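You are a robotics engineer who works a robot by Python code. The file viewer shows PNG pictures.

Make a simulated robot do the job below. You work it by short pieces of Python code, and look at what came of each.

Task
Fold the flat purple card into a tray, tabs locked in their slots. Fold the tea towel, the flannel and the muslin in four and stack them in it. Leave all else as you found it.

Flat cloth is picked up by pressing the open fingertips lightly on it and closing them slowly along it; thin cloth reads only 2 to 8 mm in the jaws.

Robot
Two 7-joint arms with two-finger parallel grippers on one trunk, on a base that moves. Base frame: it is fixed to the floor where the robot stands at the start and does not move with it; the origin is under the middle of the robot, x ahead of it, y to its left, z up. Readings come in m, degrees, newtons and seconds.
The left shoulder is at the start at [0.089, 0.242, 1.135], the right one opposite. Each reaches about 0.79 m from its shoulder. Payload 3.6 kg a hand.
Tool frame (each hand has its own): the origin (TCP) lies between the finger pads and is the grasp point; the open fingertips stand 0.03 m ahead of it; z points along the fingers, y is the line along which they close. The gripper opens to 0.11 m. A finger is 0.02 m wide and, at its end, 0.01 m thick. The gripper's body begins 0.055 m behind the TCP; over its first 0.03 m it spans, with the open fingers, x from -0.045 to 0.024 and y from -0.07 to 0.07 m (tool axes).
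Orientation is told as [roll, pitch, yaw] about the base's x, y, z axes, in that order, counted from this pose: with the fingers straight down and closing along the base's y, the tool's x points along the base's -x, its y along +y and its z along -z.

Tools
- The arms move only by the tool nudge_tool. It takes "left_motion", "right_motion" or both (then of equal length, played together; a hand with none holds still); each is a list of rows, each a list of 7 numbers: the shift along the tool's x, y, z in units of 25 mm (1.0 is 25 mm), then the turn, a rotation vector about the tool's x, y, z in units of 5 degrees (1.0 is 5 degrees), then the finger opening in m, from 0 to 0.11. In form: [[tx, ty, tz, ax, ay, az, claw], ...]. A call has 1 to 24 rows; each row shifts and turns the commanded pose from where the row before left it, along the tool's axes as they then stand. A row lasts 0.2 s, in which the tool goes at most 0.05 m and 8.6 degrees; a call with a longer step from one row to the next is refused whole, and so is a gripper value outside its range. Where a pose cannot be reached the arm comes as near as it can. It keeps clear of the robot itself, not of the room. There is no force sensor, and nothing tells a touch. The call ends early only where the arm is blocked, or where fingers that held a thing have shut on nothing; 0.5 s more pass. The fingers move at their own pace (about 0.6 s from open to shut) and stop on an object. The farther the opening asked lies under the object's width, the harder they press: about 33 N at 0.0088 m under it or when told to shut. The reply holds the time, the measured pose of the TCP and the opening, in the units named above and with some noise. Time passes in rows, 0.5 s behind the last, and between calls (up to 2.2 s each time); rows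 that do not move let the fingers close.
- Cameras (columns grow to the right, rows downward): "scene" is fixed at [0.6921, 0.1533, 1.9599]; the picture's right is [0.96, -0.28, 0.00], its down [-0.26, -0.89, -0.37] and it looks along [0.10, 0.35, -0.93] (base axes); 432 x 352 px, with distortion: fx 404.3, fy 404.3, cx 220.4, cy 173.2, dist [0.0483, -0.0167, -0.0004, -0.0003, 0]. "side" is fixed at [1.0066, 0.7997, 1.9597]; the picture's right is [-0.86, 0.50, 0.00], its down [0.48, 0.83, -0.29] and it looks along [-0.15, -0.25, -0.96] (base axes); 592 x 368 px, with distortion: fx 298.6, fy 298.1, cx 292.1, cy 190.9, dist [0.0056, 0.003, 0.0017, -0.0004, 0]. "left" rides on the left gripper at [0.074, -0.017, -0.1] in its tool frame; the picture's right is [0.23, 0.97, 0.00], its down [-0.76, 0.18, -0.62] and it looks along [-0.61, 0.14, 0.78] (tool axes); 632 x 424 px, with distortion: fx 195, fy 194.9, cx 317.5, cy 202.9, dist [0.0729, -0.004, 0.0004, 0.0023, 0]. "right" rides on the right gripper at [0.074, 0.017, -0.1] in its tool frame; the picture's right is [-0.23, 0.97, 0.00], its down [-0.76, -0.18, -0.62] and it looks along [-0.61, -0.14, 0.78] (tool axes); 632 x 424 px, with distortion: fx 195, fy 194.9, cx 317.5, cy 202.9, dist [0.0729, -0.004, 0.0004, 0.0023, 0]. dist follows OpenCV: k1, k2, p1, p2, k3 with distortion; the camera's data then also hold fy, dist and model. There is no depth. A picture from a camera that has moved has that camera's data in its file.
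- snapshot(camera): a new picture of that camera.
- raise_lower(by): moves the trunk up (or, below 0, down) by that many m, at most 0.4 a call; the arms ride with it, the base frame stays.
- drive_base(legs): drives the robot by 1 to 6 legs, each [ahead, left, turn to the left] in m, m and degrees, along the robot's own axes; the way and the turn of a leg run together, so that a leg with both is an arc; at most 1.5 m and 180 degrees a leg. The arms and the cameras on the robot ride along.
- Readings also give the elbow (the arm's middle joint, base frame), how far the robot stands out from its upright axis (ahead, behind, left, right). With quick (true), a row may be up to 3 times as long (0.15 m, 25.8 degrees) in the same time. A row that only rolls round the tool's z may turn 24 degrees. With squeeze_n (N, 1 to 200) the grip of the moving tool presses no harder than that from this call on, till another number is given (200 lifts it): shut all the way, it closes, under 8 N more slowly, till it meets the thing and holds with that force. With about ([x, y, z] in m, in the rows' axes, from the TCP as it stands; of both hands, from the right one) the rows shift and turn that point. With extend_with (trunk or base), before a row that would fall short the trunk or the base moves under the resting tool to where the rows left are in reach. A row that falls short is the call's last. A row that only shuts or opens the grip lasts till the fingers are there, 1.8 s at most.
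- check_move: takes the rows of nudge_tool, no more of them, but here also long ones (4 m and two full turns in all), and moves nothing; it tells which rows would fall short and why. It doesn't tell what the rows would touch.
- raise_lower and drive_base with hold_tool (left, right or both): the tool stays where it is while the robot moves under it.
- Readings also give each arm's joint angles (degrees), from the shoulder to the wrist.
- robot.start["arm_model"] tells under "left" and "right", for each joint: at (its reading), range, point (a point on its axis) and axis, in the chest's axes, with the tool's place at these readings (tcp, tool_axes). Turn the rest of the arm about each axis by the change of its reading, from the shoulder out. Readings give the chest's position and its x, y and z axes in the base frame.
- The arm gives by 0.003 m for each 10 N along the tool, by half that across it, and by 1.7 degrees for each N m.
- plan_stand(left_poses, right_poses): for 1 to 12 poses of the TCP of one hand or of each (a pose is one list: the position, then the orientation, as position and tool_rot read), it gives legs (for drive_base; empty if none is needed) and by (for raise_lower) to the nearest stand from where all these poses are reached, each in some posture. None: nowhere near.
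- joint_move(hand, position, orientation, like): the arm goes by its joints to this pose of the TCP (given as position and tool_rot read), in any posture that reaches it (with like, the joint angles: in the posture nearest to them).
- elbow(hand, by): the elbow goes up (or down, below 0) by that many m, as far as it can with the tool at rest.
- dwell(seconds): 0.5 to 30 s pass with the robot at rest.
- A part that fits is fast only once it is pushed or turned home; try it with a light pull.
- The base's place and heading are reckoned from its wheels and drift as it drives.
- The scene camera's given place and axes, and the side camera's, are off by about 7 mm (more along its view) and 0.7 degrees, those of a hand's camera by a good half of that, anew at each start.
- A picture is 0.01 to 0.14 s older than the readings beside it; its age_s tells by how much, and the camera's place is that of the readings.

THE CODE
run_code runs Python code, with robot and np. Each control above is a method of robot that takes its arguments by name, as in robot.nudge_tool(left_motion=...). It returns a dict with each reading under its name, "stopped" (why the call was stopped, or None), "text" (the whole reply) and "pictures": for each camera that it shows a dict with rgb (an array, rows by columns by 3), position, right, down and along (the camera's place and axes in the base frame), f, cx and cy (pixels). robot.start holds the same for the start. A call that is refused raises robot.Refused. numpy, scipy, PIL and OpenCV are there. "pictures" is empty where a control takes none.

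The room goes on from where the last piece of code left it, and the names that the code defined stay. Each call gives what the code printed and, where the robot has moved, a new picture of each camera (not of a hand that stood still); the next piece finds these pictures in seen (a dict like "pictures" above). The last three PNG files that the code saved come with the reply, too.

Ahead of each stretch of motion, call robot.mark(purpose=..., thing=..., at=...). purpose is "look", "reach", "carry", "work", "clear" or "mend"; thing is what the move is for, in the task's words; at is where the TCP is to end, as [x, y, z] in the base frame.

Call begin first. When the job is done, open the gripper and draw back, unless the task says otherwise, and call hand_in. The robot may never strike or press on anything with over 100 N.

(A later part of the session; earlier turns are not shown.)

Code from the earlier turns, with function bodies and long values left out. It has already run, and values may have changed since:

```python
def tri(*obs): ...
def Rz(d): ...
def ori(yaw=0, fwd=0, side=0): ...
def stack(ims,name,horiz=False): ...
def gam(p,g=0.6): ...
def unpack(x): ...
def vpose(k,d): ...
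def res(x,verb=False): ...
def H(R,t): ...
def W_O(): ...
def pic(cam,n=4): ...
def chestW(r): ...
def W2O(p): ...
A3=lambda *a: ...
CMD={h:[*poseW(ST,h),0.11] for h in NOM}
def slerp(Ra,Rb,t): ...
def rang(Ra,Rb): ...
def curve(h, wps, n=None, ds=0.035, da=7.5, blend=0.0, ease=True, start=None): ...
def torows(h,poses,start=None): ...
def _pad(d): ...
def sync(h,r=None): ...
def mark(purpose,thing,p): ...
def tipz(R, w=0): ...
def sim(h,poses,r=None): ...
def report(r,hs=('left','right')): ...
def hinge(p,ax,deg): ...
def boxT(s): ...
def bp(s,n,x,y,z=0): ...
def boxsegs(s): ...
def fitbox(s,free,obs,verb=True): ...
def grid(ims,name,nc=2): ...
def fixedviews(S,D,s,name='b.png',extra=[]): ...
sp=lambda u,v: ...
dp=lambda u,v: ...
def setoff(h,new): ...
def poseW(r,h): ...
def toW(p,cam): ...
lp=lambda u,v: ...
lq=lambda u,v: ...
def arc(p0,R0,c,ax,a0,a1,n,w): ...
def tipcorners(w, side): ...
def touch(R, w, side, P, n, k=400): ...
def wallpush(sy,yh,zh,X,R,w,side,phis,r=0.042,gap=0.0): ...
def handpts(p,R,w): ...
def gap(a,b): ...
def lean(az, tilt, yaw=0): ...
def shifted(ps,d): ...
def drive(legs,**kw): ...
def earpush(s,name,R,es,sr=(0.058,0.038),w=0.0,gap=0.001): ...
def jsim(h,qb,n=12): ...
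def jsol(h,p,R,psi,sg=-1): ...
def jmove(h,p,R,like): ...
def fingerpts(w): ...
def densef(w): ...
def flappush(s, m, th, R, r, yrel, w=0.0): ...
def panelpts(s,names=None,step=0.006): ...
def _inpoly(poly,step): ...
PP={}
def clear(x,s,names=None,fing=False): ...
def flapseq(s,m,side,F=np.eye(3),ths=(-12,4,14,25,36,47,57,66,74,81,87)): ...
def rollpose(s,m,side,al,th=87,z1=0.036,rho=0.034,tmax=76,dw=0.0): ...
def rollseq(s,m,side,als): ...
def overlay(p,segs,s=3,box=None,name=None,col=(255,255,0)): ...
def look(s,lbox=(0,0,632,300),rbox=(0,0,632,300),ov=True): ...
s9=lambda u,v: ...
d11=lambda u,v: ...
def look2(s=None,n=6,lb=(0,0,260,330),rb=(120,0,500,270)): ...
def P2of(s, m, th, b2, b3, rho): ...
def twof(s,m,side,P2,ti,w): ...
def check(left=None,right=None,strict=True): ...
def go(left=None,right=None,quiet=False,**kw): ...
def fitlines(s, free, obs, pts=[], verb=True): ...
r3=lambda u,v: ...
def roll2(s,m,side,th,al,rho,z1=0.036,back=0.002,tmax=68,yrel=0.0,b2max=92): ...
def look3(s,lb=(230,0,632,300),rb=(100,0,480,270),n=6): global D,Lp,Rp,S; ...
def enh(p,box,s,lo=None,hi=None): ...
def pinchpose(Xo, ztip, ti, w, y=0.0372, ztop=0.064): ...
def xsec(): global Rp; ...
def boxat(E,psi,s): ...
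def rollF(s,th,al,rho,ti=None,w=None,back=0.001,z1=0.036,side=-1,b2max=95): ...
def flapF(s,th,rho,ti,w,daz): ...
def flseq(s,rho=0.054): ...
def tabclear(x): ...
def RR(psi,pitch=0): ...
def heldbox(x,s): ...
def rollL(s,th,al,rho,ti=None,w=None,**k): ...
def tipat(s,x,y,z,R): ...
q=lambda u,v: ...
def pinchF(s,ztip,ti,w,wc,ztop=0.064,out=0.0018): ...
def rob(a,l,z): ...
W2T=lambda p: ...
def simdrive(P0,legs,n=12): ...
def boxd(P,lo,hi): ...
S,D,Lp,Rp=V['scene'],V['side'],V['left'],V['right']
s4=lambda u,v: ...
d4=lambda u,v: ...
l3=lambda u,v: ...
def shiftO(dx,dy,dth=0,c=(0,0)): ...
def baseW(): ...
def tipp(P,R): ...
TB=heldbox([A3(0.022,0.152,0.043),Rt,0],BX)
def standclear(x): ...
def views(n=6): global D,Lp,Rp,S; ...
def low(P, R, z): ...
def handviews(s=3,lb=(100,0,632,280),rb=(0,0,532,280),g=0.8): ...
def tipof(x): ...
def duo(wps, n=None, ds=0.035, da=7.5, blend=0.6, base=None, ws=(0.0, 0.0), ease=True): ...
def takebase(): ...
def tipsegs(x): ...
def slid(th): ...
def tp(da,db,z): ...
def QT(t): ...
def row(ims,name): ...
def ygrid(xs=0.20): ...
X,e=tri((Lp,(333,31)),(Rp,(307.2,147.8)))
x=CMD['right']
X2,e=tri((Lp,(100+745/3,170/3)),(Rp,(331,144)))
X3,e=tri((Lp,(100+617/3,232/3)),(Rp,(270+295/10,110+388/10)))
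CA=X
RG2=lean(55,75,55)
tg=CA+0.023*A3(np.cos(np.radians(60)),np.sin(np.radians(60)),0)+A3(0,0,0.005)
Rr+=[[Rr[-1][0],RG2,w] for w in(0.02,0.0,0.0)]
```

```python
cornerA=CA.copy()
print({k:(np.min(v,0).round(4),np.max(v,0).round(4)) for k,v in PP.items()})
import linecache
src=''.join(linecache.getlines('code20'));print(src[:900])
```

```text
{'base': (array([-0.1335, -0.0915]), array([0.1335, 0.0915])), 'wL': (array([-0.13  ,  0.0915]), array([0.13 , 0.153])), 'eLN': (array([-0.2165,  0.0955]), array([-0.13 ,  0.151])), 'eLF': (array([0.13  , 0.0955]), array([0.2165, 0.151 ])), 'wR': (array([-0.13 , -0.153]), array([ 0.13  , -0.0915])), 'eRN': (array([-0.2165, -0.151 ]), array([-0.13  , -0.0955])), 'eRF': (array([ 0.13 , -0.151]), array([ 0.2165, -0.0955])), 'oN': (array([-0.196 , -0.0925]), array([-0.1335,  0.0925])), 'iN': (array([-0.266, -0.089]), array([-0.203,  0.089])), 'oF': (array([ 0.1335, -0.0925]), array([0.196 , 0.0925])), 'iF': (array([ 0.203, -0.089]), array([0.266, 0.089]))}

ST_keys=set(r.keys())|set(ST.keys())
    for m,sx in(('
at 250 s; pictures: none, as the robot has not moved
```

```python
CA=0.1335
Rr=curve('right',[(tipp(tg-RG2[:,2]*0.05,RG2),RG2,0.032),(tipp(tg,RG2),RG2,0.032)],ds=0.025,blend=0.5)
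Rr+=[[Rr[-1][0],RG2,w] for w in(0.02,0.0,0.0)]
cl=[clear(b,TB,fing=True)[0] for b in Rr];print(cl);assert min(cl)>0.015;check(right=Rr)
mark('mend','tea towel',Rr[-1][0])
go(right=Rr)
views()
stack([overlay(gam(Lp,0.8),[],4,(200,0,440,200)),overlay(gam(Rp,0.7),[],6,(240,90,400,240))],'d.png')
row([overlay(gam(S,0.8),[],8,(40,80,150,180)),overlay(gam(D,0.8),[],8,(350,130,470,230))],'a.png')
```

```text
[0.048, 0.058, 0.062, 0.066, 0.068, 0.059, 0.059, 0.059, 0.059]
check 9 every row is in reach
 r p [0.2372 0.2649 0.1746] err mm [ 0.6  0.8 -0.5] rot [ 0.   0.2 -0.1] w 0.0018 q [ 82  38 -94 114   7 -28  84]
at 253 s; pictures: scene, right, side, d.png, a.png
```

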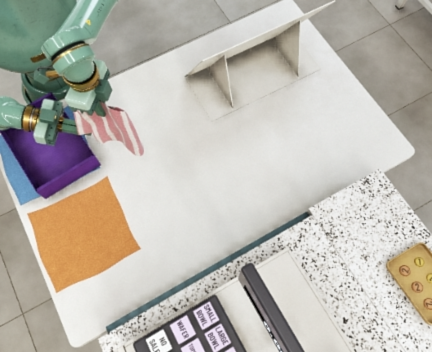

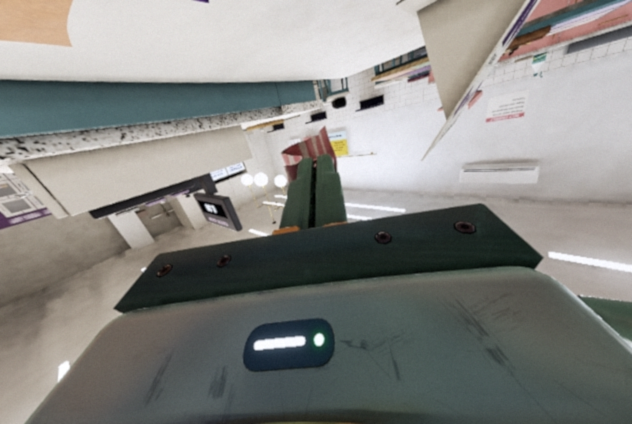

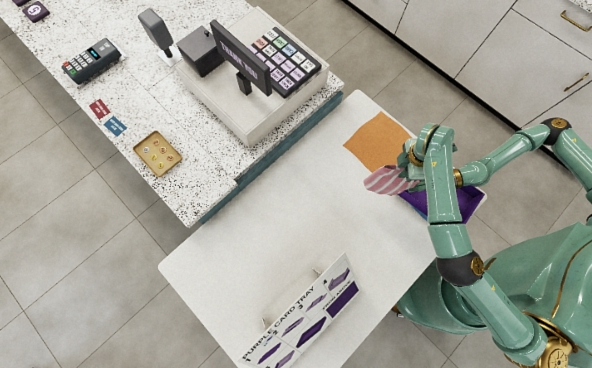

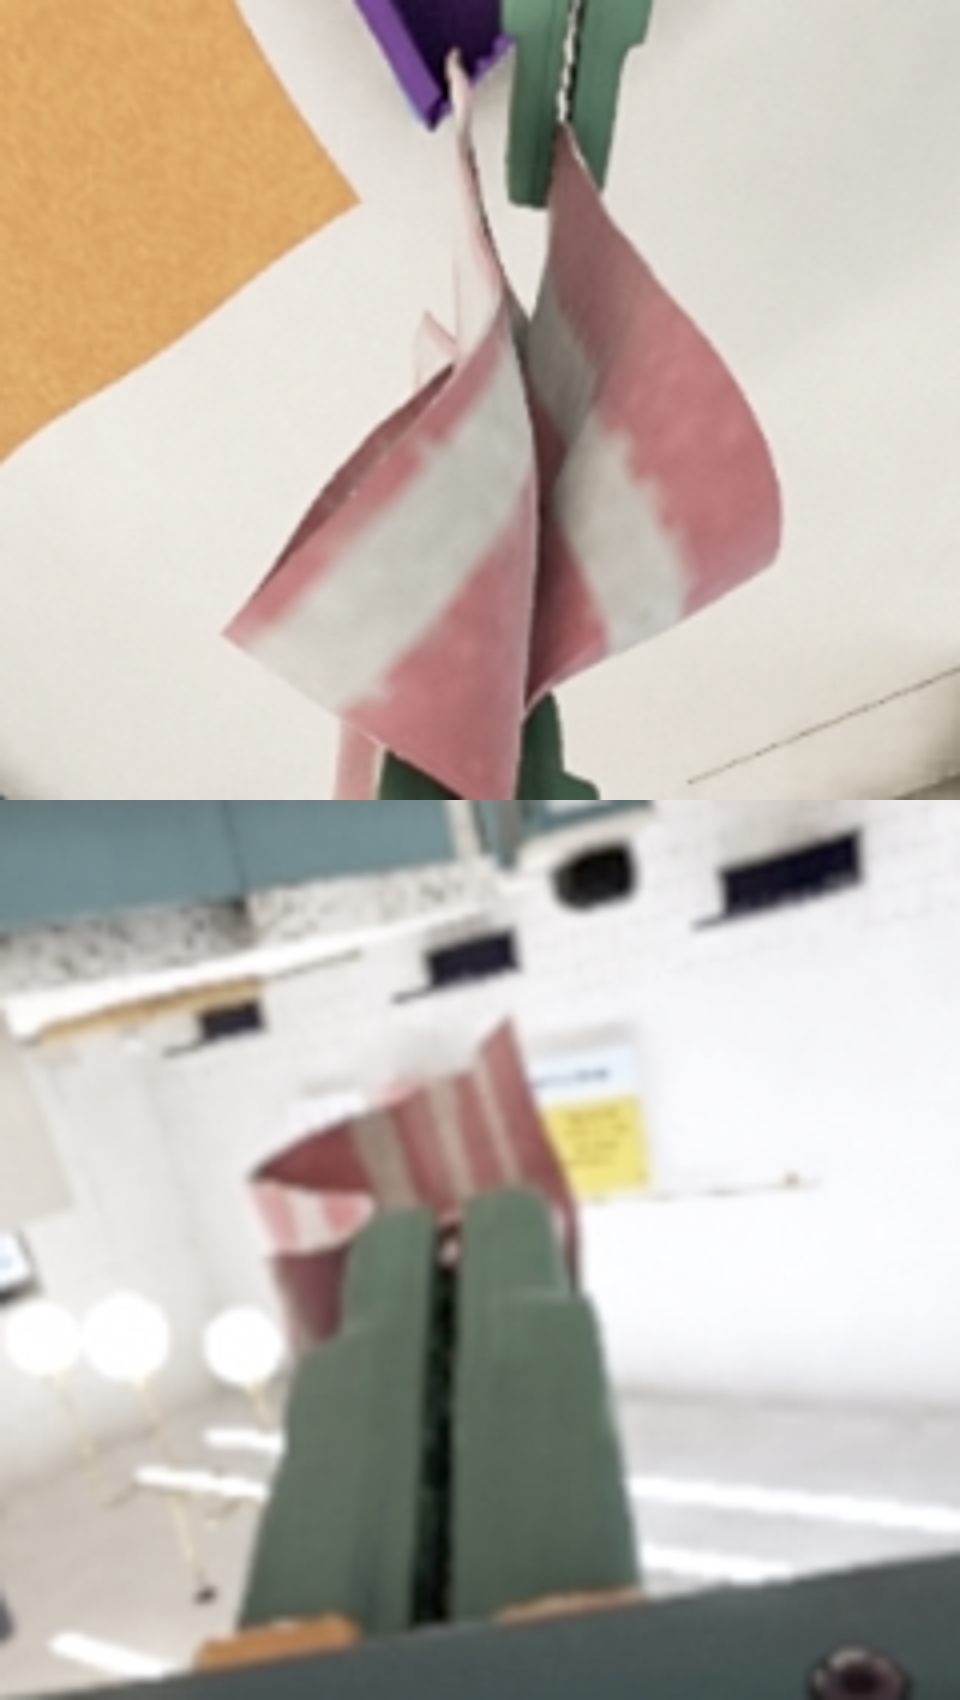

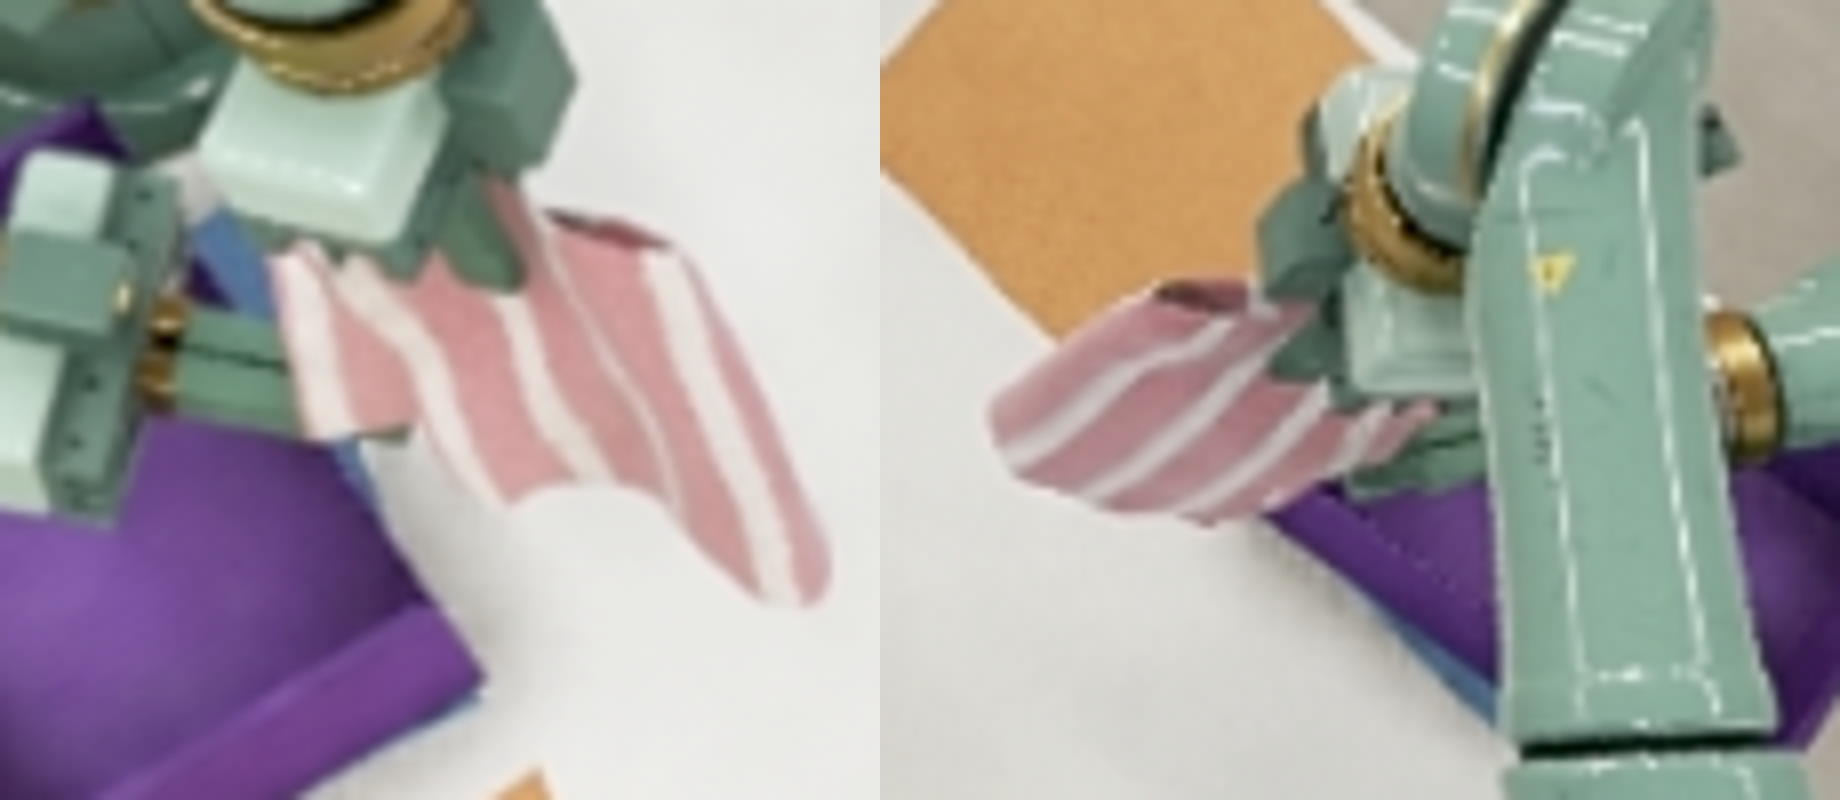

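```python
dv=A3(-0.04,0.06,0.07)
xl=CMD['left'];xr_=CMD['right']
L=curve('left',[(xl[0]+dv,None,0)],n=4);Rr=curve('right',[(xr_[0]+dv,None,0)],n=4)
L+=[[L[-1][0],L[-1][1],0.03]]*2;Rr+=[Rr[-1]]*2
RW=ori(-90,0,-45);PW=A3(0.14,0.54,0.24)
RH=lean(85,45,85);PH=A3(0.14,0.35,0.50)
L2=curve('left',[(L[-1][0]+A3(-0.01,0.05,0.025),ori(35,0,-5),0.04),(tipp(A3(0.17,0.55,0.34),ori(-30,0,-25)),ori(-30,0,-25),0.05),(tipp(PW,RW),RW,0.06)],n=20,blend=1.0,start=L[-1])
R2=[Rr[-1]]*3+curve('right',[(tipp(A3(0.18,0.35,0.33),lean(65,65,65)),lean(65,65,65),0),(tipp(PH,RH),RH,0)],n=17,blend=1.5,start=Rr[-1])
L+=L2;Rr+=R2
gs=[round(float(gap(a,b)),3) for a,b in zip(L,Rr)];print(len(L),gs);assert min(gs)>0.04
print([float(standclear(a)) for a in L][-10:]);assert min(standclear(a) for a in L)>0.04
print(max(rang(a[1],b[1]) for a,b in zip(L,L[1:])))
check(left=L,right=Rr)
```

```text
26 [0.136, 0.136, 0.136, 0.136, 0.136, 0.136, 0.146, 0.162, 0.167, 0.159, 0.146, 0.137, 0.133, 0.134, 0.138, 0.146, 0.156, 0.165, 0.175, 0.187, 0.198, 0.214, 0.227, 0.244, 0.265, 0.276]
[0.101, 0.097, 0.095, 0.091, 0.087, 0.08, 0.072, 0.066, 0.06, 0.058]
7.51592530455204
check 26 left hand would fall short: row 7, 8, 9, 15, 16 (row 7: joint 5 at its end (1 is at the shoulder); short by 0.046 m and 10.0 degrees; another posture of the arm reaches the last pose; with extend_with the robot looks for a place from which the rows are in reach)
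Traceback (most recent call last):
  File "code161", line 14, in <module>
    check(left=L,right=Rr)
    ~~~~~^^^^^^^^^^^^^^^^^
  File "code60", line 8, in check
    if strict and 'every row is in reach' not in r['text']:raise RuntimeError('not in reach')
                                                           ^^^^^^^^^^^^^^^^^^^^^^^^^^^^^^^^^^
RuntimeError: not in reach
at 253 s; pictures: scene, side
```

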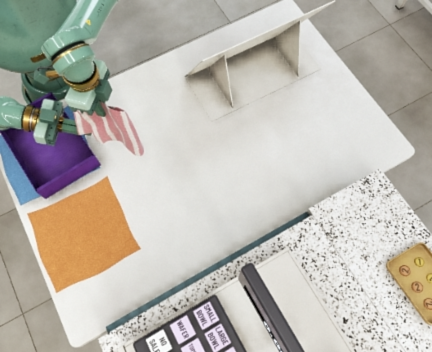

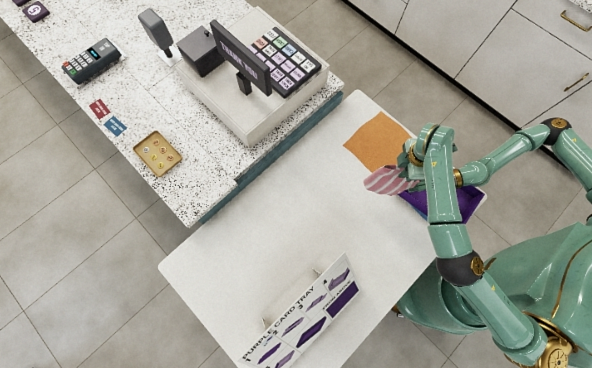

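```python
dv=A3(-0.03,0.06,0.0)
L=curve('left',[(xl[0]+dv,None,0)],n=3);Rr=curve('right',[(xr_[0]+dv+A3(0,0,0.02),None,0)],n=3)
L+=[[L[-1][0],L[-1][1],0.03]]*2;Rr+=[Rr[-1]]*2
L2=curve('left',[(L[-1][0]+A3(-0.01,0.05,0.0),ori(35,10,-5),0.04),(tipp(A3(0.18,0.54,0.27),ori(-30,12,-22)),ori(-30,12,-22),0.05),(tipp(PW,RW),RW,0.06)],n=19,blend=1.0,start=L[-1])
R2=[Rr[-1]]*3+curve('right',[(tipp(A3(0.18,0.34,0.30),lean(65,65,65)),lean(65,65,65),0),(tipp(PH,RH),RH,0)],n=16,blend=1.5,start=Rr[-1])
L+=L2;Rr+=R2
gs=[round(float(gap(a,b)),3) for a,b in zip(L,Rr)];print(len(L),gs);assert min(gs)>0.04
print([float(standclear(a)) for a in L][-10:]);assert min(standclear(a) for a in L)>0.04
print(max(rang(a[1],b[1]) for a,b in zip(L,L[1:])))
check(left=L,right=Rr)
mark('mend','tea towel',Rr[-1][0])
go(left=L,right=Rr)
views()
stack([overlay(gam(Lp,0.8),[],2),overlay(gam(Rp,0.8),[],2)],'d.png')
row([overlay(gam(S,0.8),[],5,(0,0,190,180)),overlay(gam(D,0.8),[],5,(340,130,520,310))],'a.png')
```

```text
24 [0.131, 0.122, 0.117, 0.117, 0.117, 0.121, 0.129, 0.132, 0.125, 0.115, 0.112, 0.117, 0.129, 0.141, 0.157, 0.166, 0.173, 0.184, 0.199, 0.216, 0.23, 0.247, 0.266, 0.276]
[0.079, 0.077, 0.077, 0.076, 0.075, 0.072, 0.066, 0.062, 0.059, 0.058]
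7.836909117811376
check 24 every row is in reach
 l p [0.1418 0.5604 0.2608] err mm [ 1.8 -0.8 -0.4] rot [-0.4  0.1 -0.1] w 0.0585 q [ 84  77 -63 103 160 -98 -34]
 r p [0.1393 0.3306 0.5209] err mm [ 1.1  1.7 -0.3] rot [-0.1 -0.1  0.3] w 0.0018 q [138  18 -84  84 154 -76  12]
at 260 s; pictures: scene, right, left, side, d.png, a.png
```

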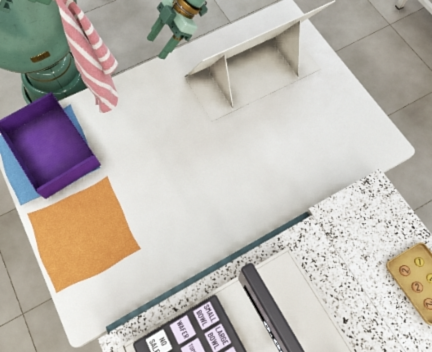

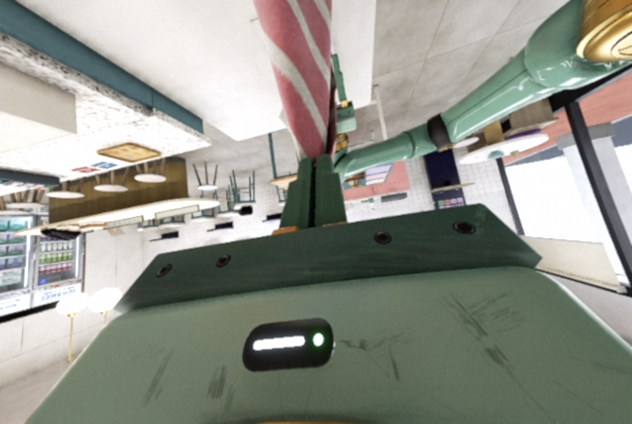

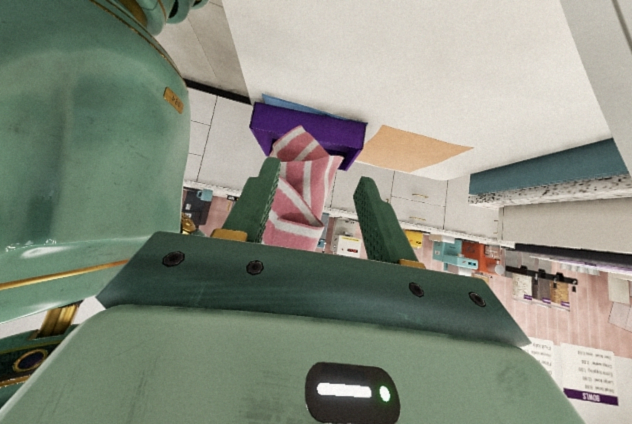

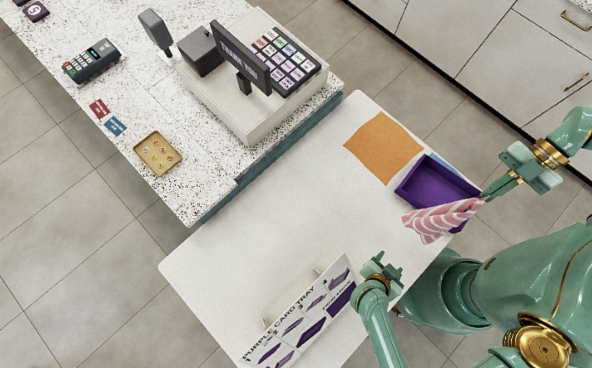

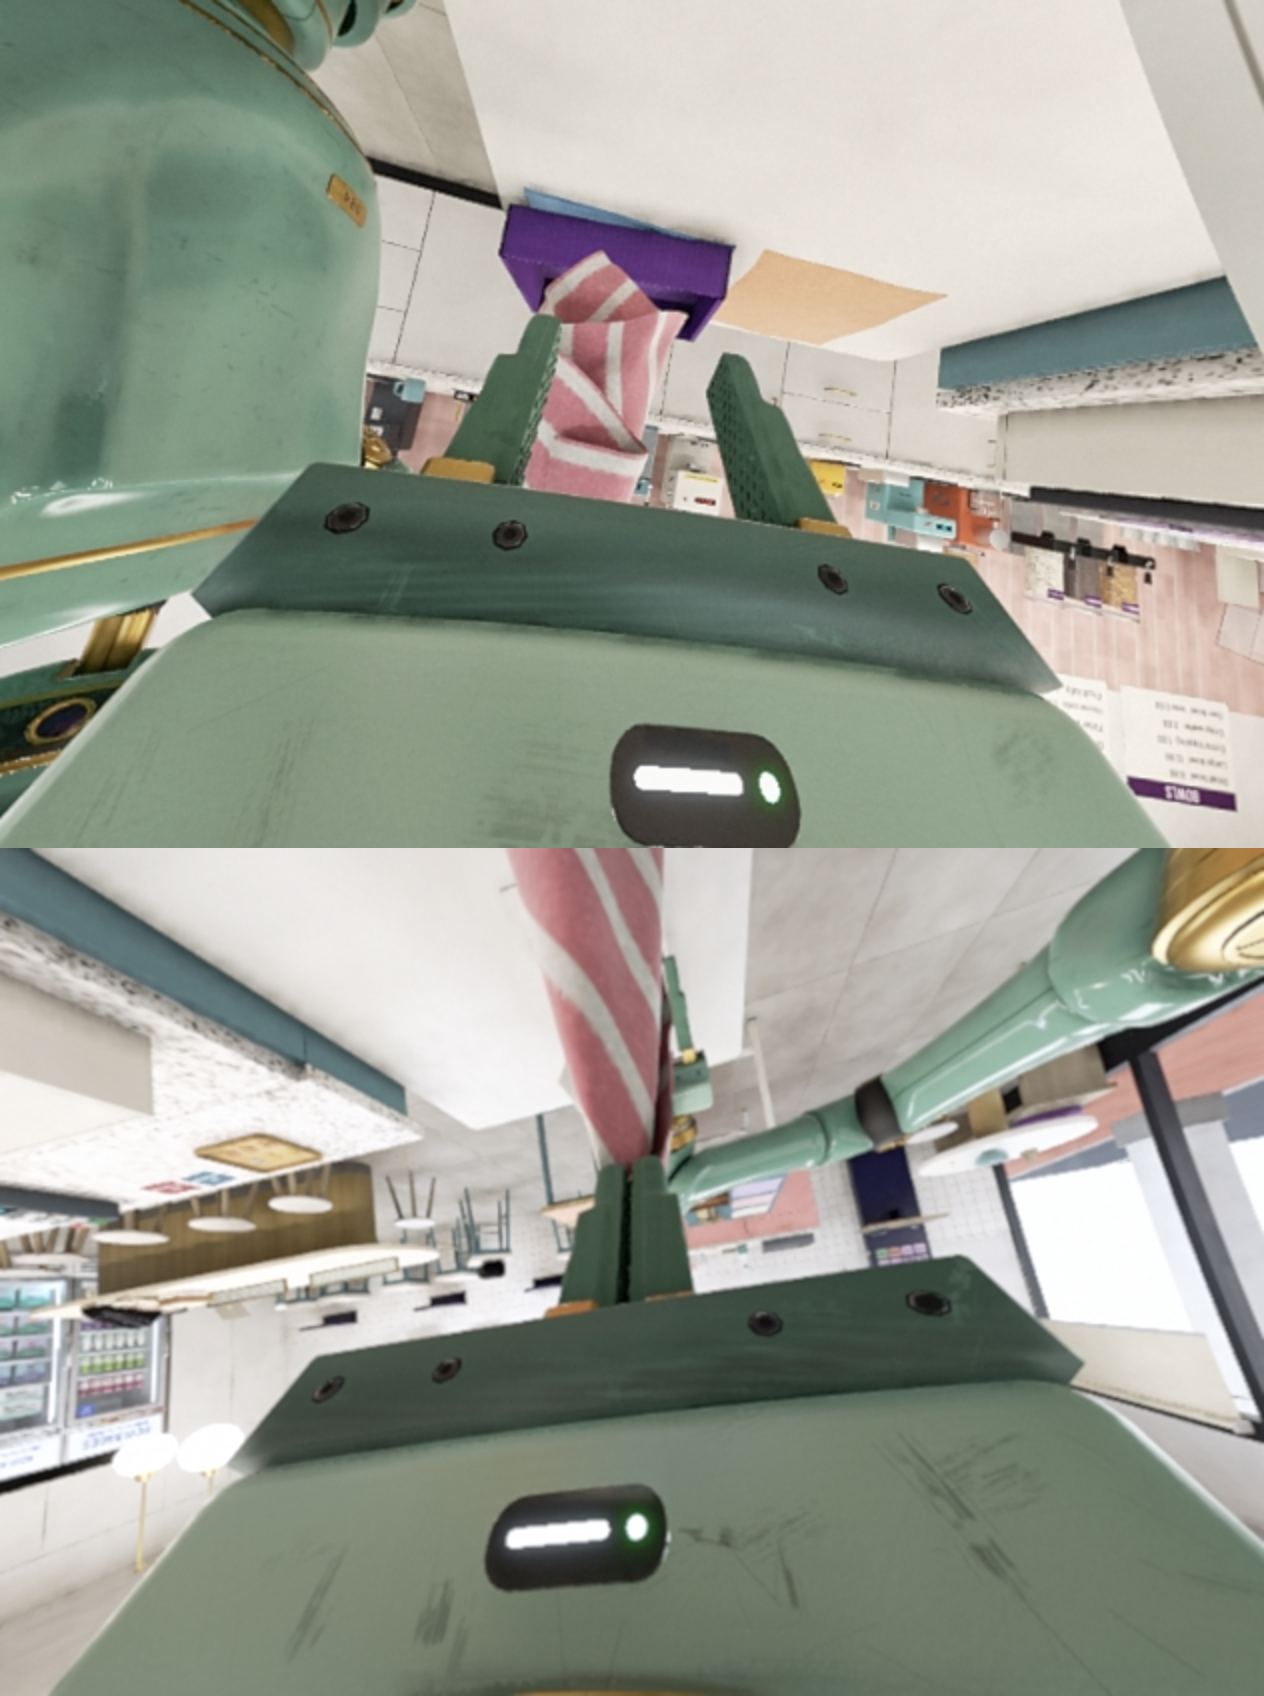

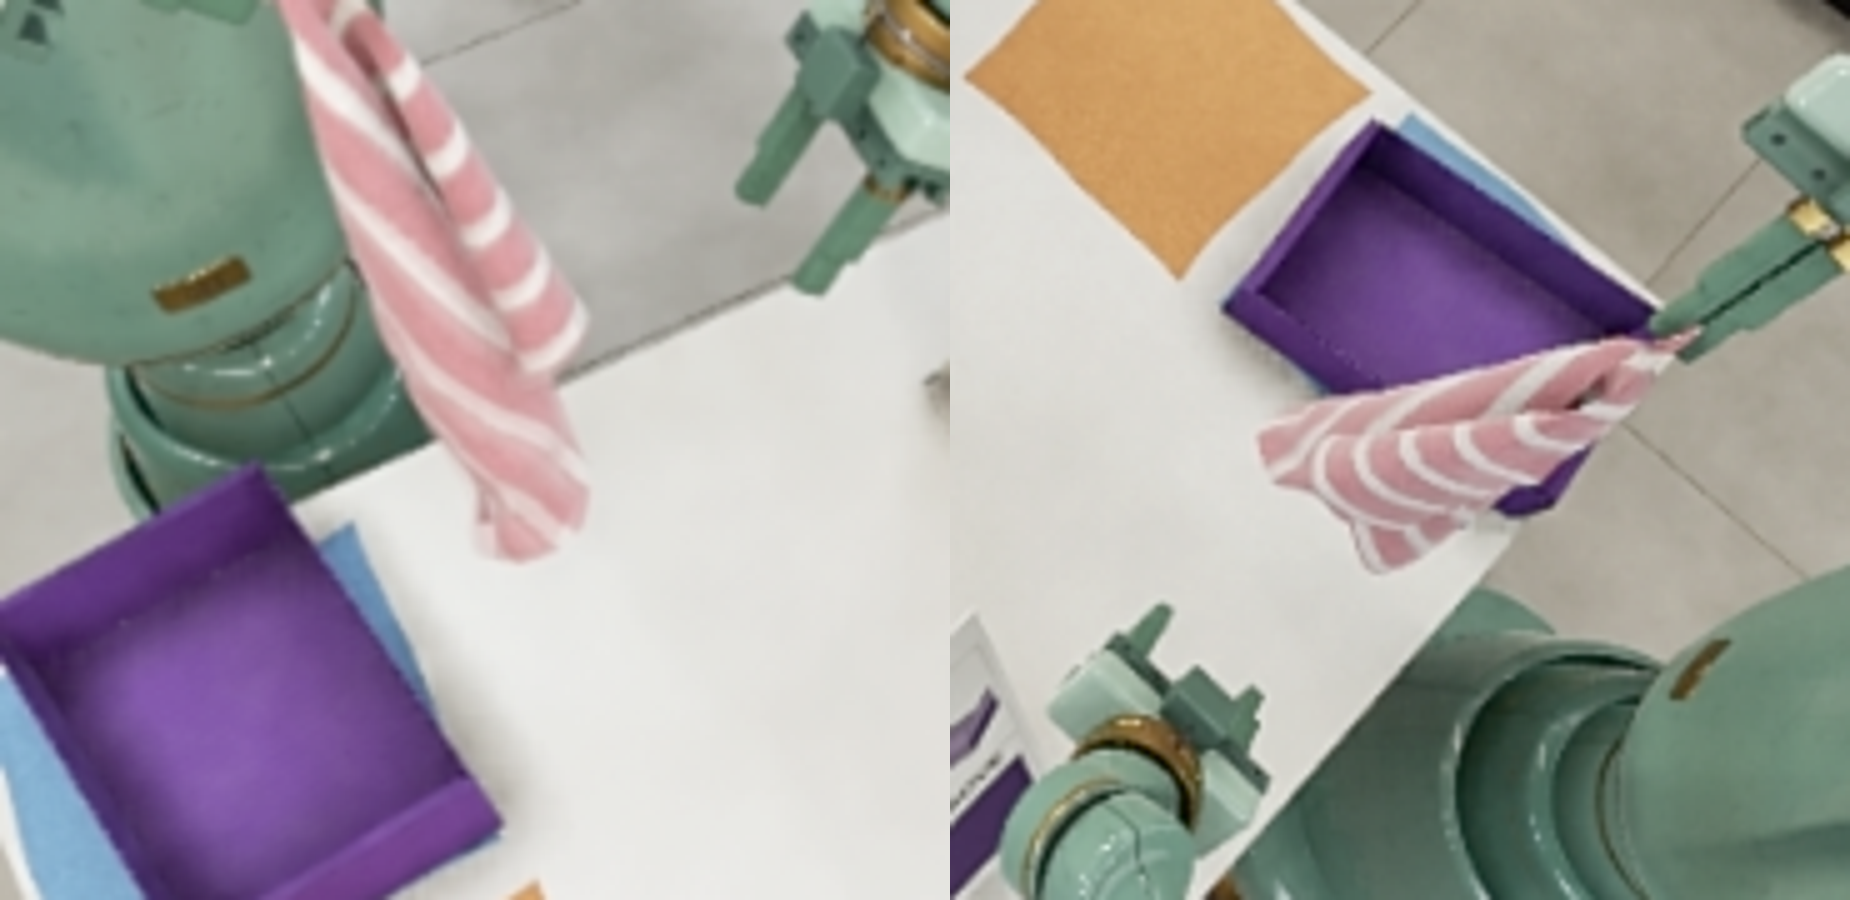

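```python
views(12)
overlay(gam(Lp,0.9),[],9,(245,110,375,260)).rotate(180).save('a.png')
row([overlay(gam(S,1.2),[],8,(45,0,135,120)),overlay(gam(D,1.2),[],10,(390,180,500,255))],'b.png')
```

```text
at 260 s; pictures: a.png, b.png
```

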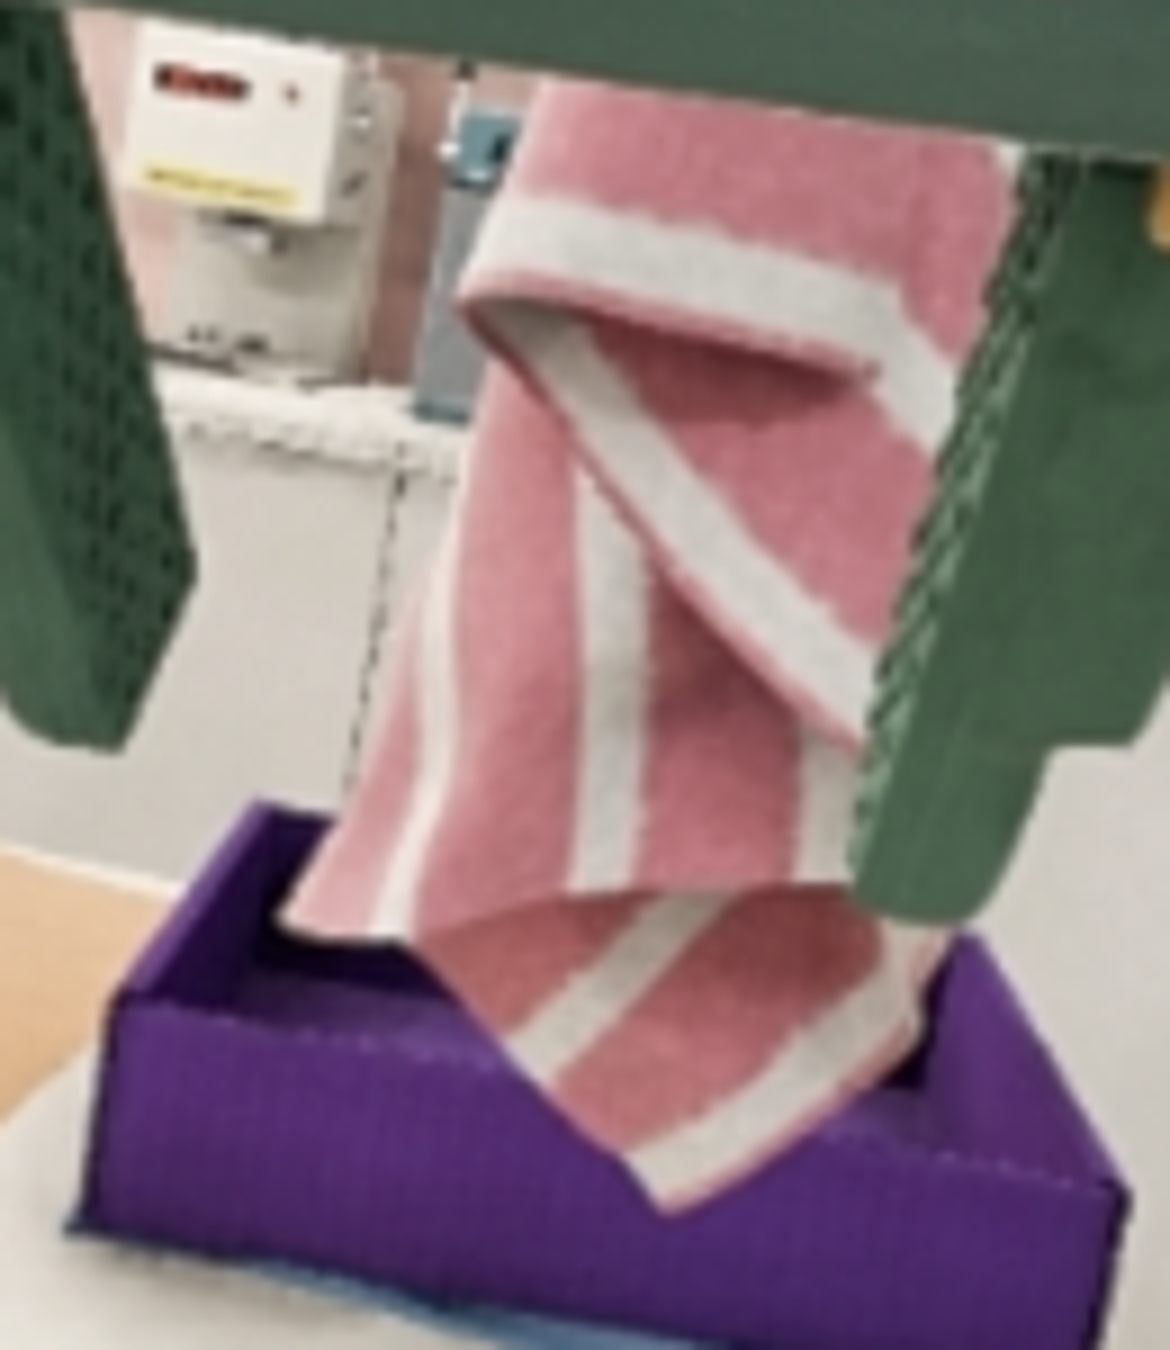

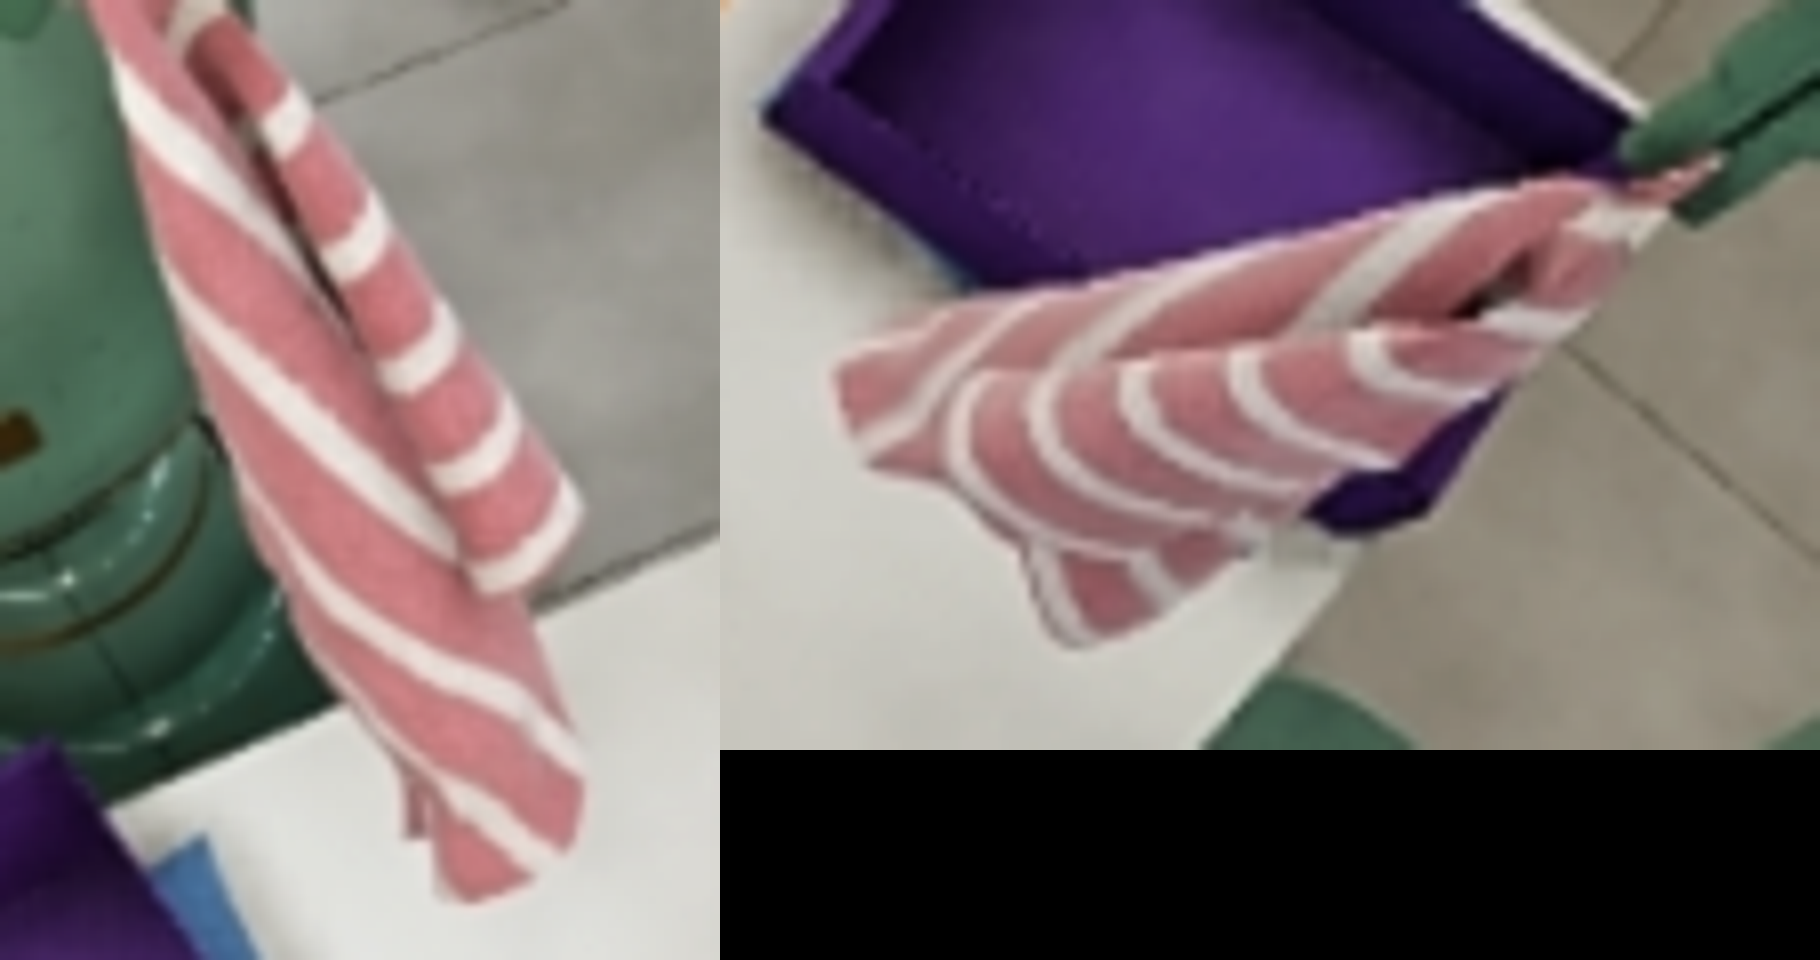

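```python
for nm,o in [('corner',((Lp,(277.2,218.3)),(D,(443,235)))),('bend',((Lp,(323.3,226.7)),(D,(413,224)),(S,(106,74)))),('bottom',((Lp,(375-668/9,260-1215/9)),(S,(45+440/8,890/8)))),('hem turn',((Lp,(375-920/9,260-1020/9)),(D,(426,244.5)))),('fold',((Lp,(375-280/9,260-915/9)),(D,(401.5,218))))]:
    X_,e=tri(*o);print(nm,X_.round(3),np.round(e,3))
print(tipof(CMD['right']))
```

```text
corner [0.102 0.384 0.276] [0.009 0.009]
bend [0.177 0.403 0.266] [0.008 0.015 0.014]
bottom [0.133 0.326 0.083] [0.017 0.017]
hem turn [0.087 0.401 0.174] [0.001 0.001]
fold [0.198 0.384 0.16 ] [0.001 0.001]
[0.14 0.35 0.5 ]
at 260 s; pictures: none, as the robot has not moved
```

```python
Rr=[]
for t in np.r_[0.02,np.linspace(0.06,0.98,21),1.0]:
    a_=85+(72-85)*t;R_=lean(a_,45,85+(252-85)*t);Rr.append([tipp(PH+A3(0.02,-0.01,0)*t,R_),R_,0.0])
print(max(rang(a[1],b[1]) for a,b in zip(Rr,Rr[1:])))
check(right=Rr)
mark('mend','tea towel',Rr[-1][0])
go(right=Rr)
views(10)
overlay(gam(Lp,0.9),[],6,(220,90,400,260)).rotate(180).save('a.png')
row([overlay(gam(S,1.1),[],6,(30,0,160,140)),overlay(gam(D,1.1),[],8,(380,165,510,270))],'b.png')
```

```text
7.868500437543281
check 23 every row is in reach
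 r p [0.1544 0.3218 0.521 ] err mm [ 1.   2.  -0.2] rot [-0.2 -0.2 -0.1] w 0.0018 q [ 114    8  -47   88  128 -111 -129]
at 270 s; pictures: scene, right, side, a.png, b.png
```

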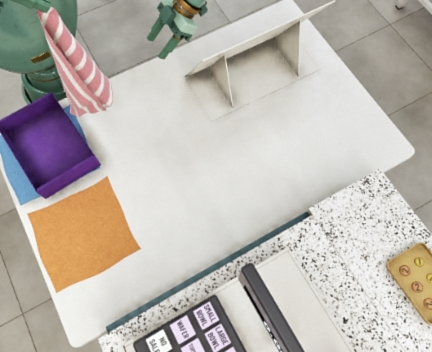

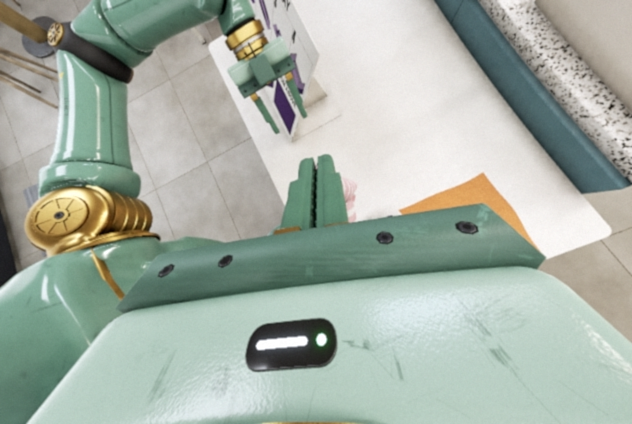

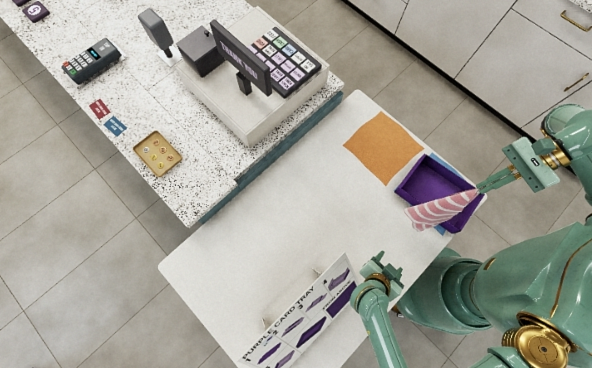

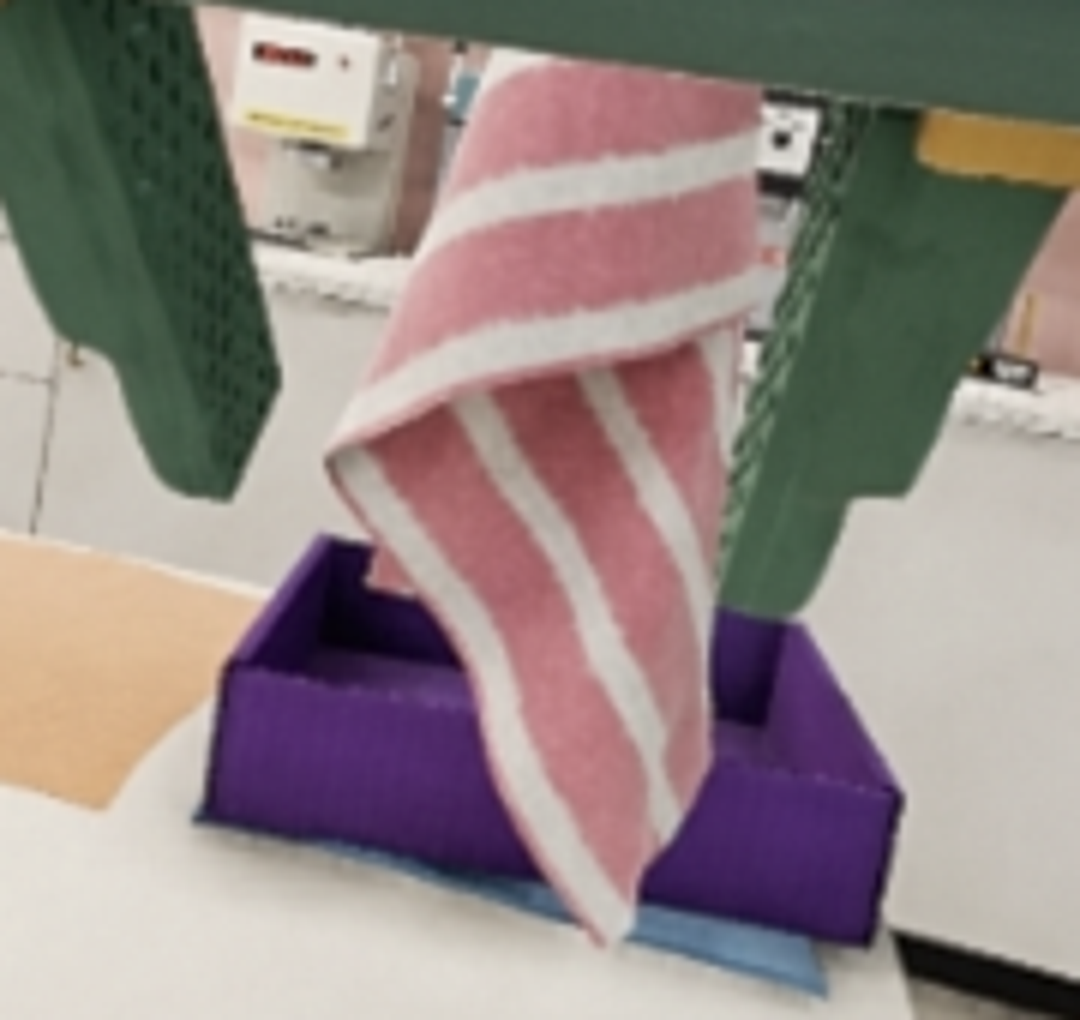

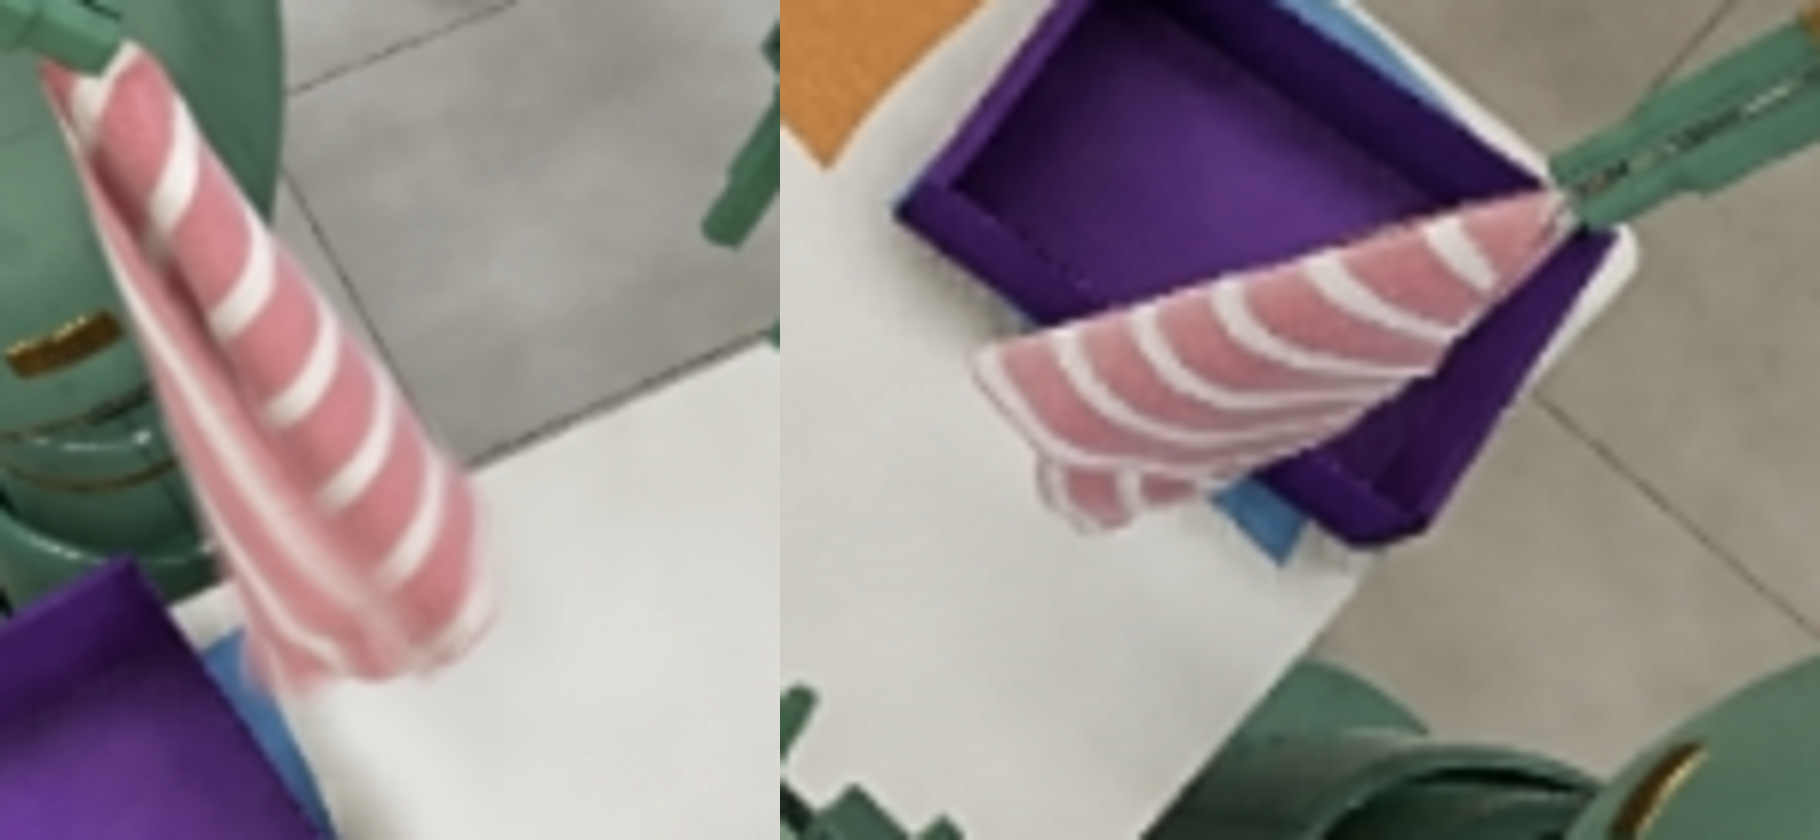

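```python
X_,e=tri((Lp,(269,211.7)),(D,(440,223.5)));print(X_.round(3),e)
rel=X_-tipof(CMD['right']);PH2=A3(0.26,0.32,0.49);cpred=PH2+Rz(-62)@rel;print(cpred)
Rr=[]
for t in np.r_[0.04,np.linspace(0.13,0.96,10),1.0]:
    a_=72+(10-72)*t;R_=lean(a_,45,a_+180);Rr.append([tipp(A3(0.16,0.34,0.5)*(1-t)+PH2*t,R_),R_,0.0])
RL3=lean(-50,70,-50)
L=curve('left',[(tipp(cpred-RL3[:,2]*0.10,RL3),RL3,0.04)],n=len(Rr))
print(min(gap(a,b) for a,b in zip(L,Rr)),min(standclear(a) for a in L))
check(left=L,right=Rr)
mark('mend','tea towel',L[-1][0])
go(left=L,right=Rr)
views(10)
overlay(gam(Lp,0.9),[],6,(220,70,400,250)).rotate(180).save('a.png')
row([overlay(gam(S,1.1),[],6,(30,20,170,160)),overlay(gam(D,1.1),[],8,(365,150,495,270))],'b.png')
```

```text
[0.106 0.356 0.263] [np.float64(0.01149748265950816), np.float64(0.011497482659508118)]
[0.249  0.3752 0.2532]
0.21991785690090268 0.059
check 12 every row is in reach
 l p [0.1717 0.4677 0.2982] err mm [ 1.2 -1.1  0.5] rot [-0.2  0.   0.1] w 0.0414 q [ 78  83 -63 132 105 -29   1]
 r p [0.24   0.3179 0.511 ] err mm [ 0.9  1.6 -0.2] rot [-0.1 -0.3  0.3] w 0.0018 q [ 132    1  -74   75  114 -117  -77]
at 275 s; pictures: scene, right, left, side, a.png, b.png
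```

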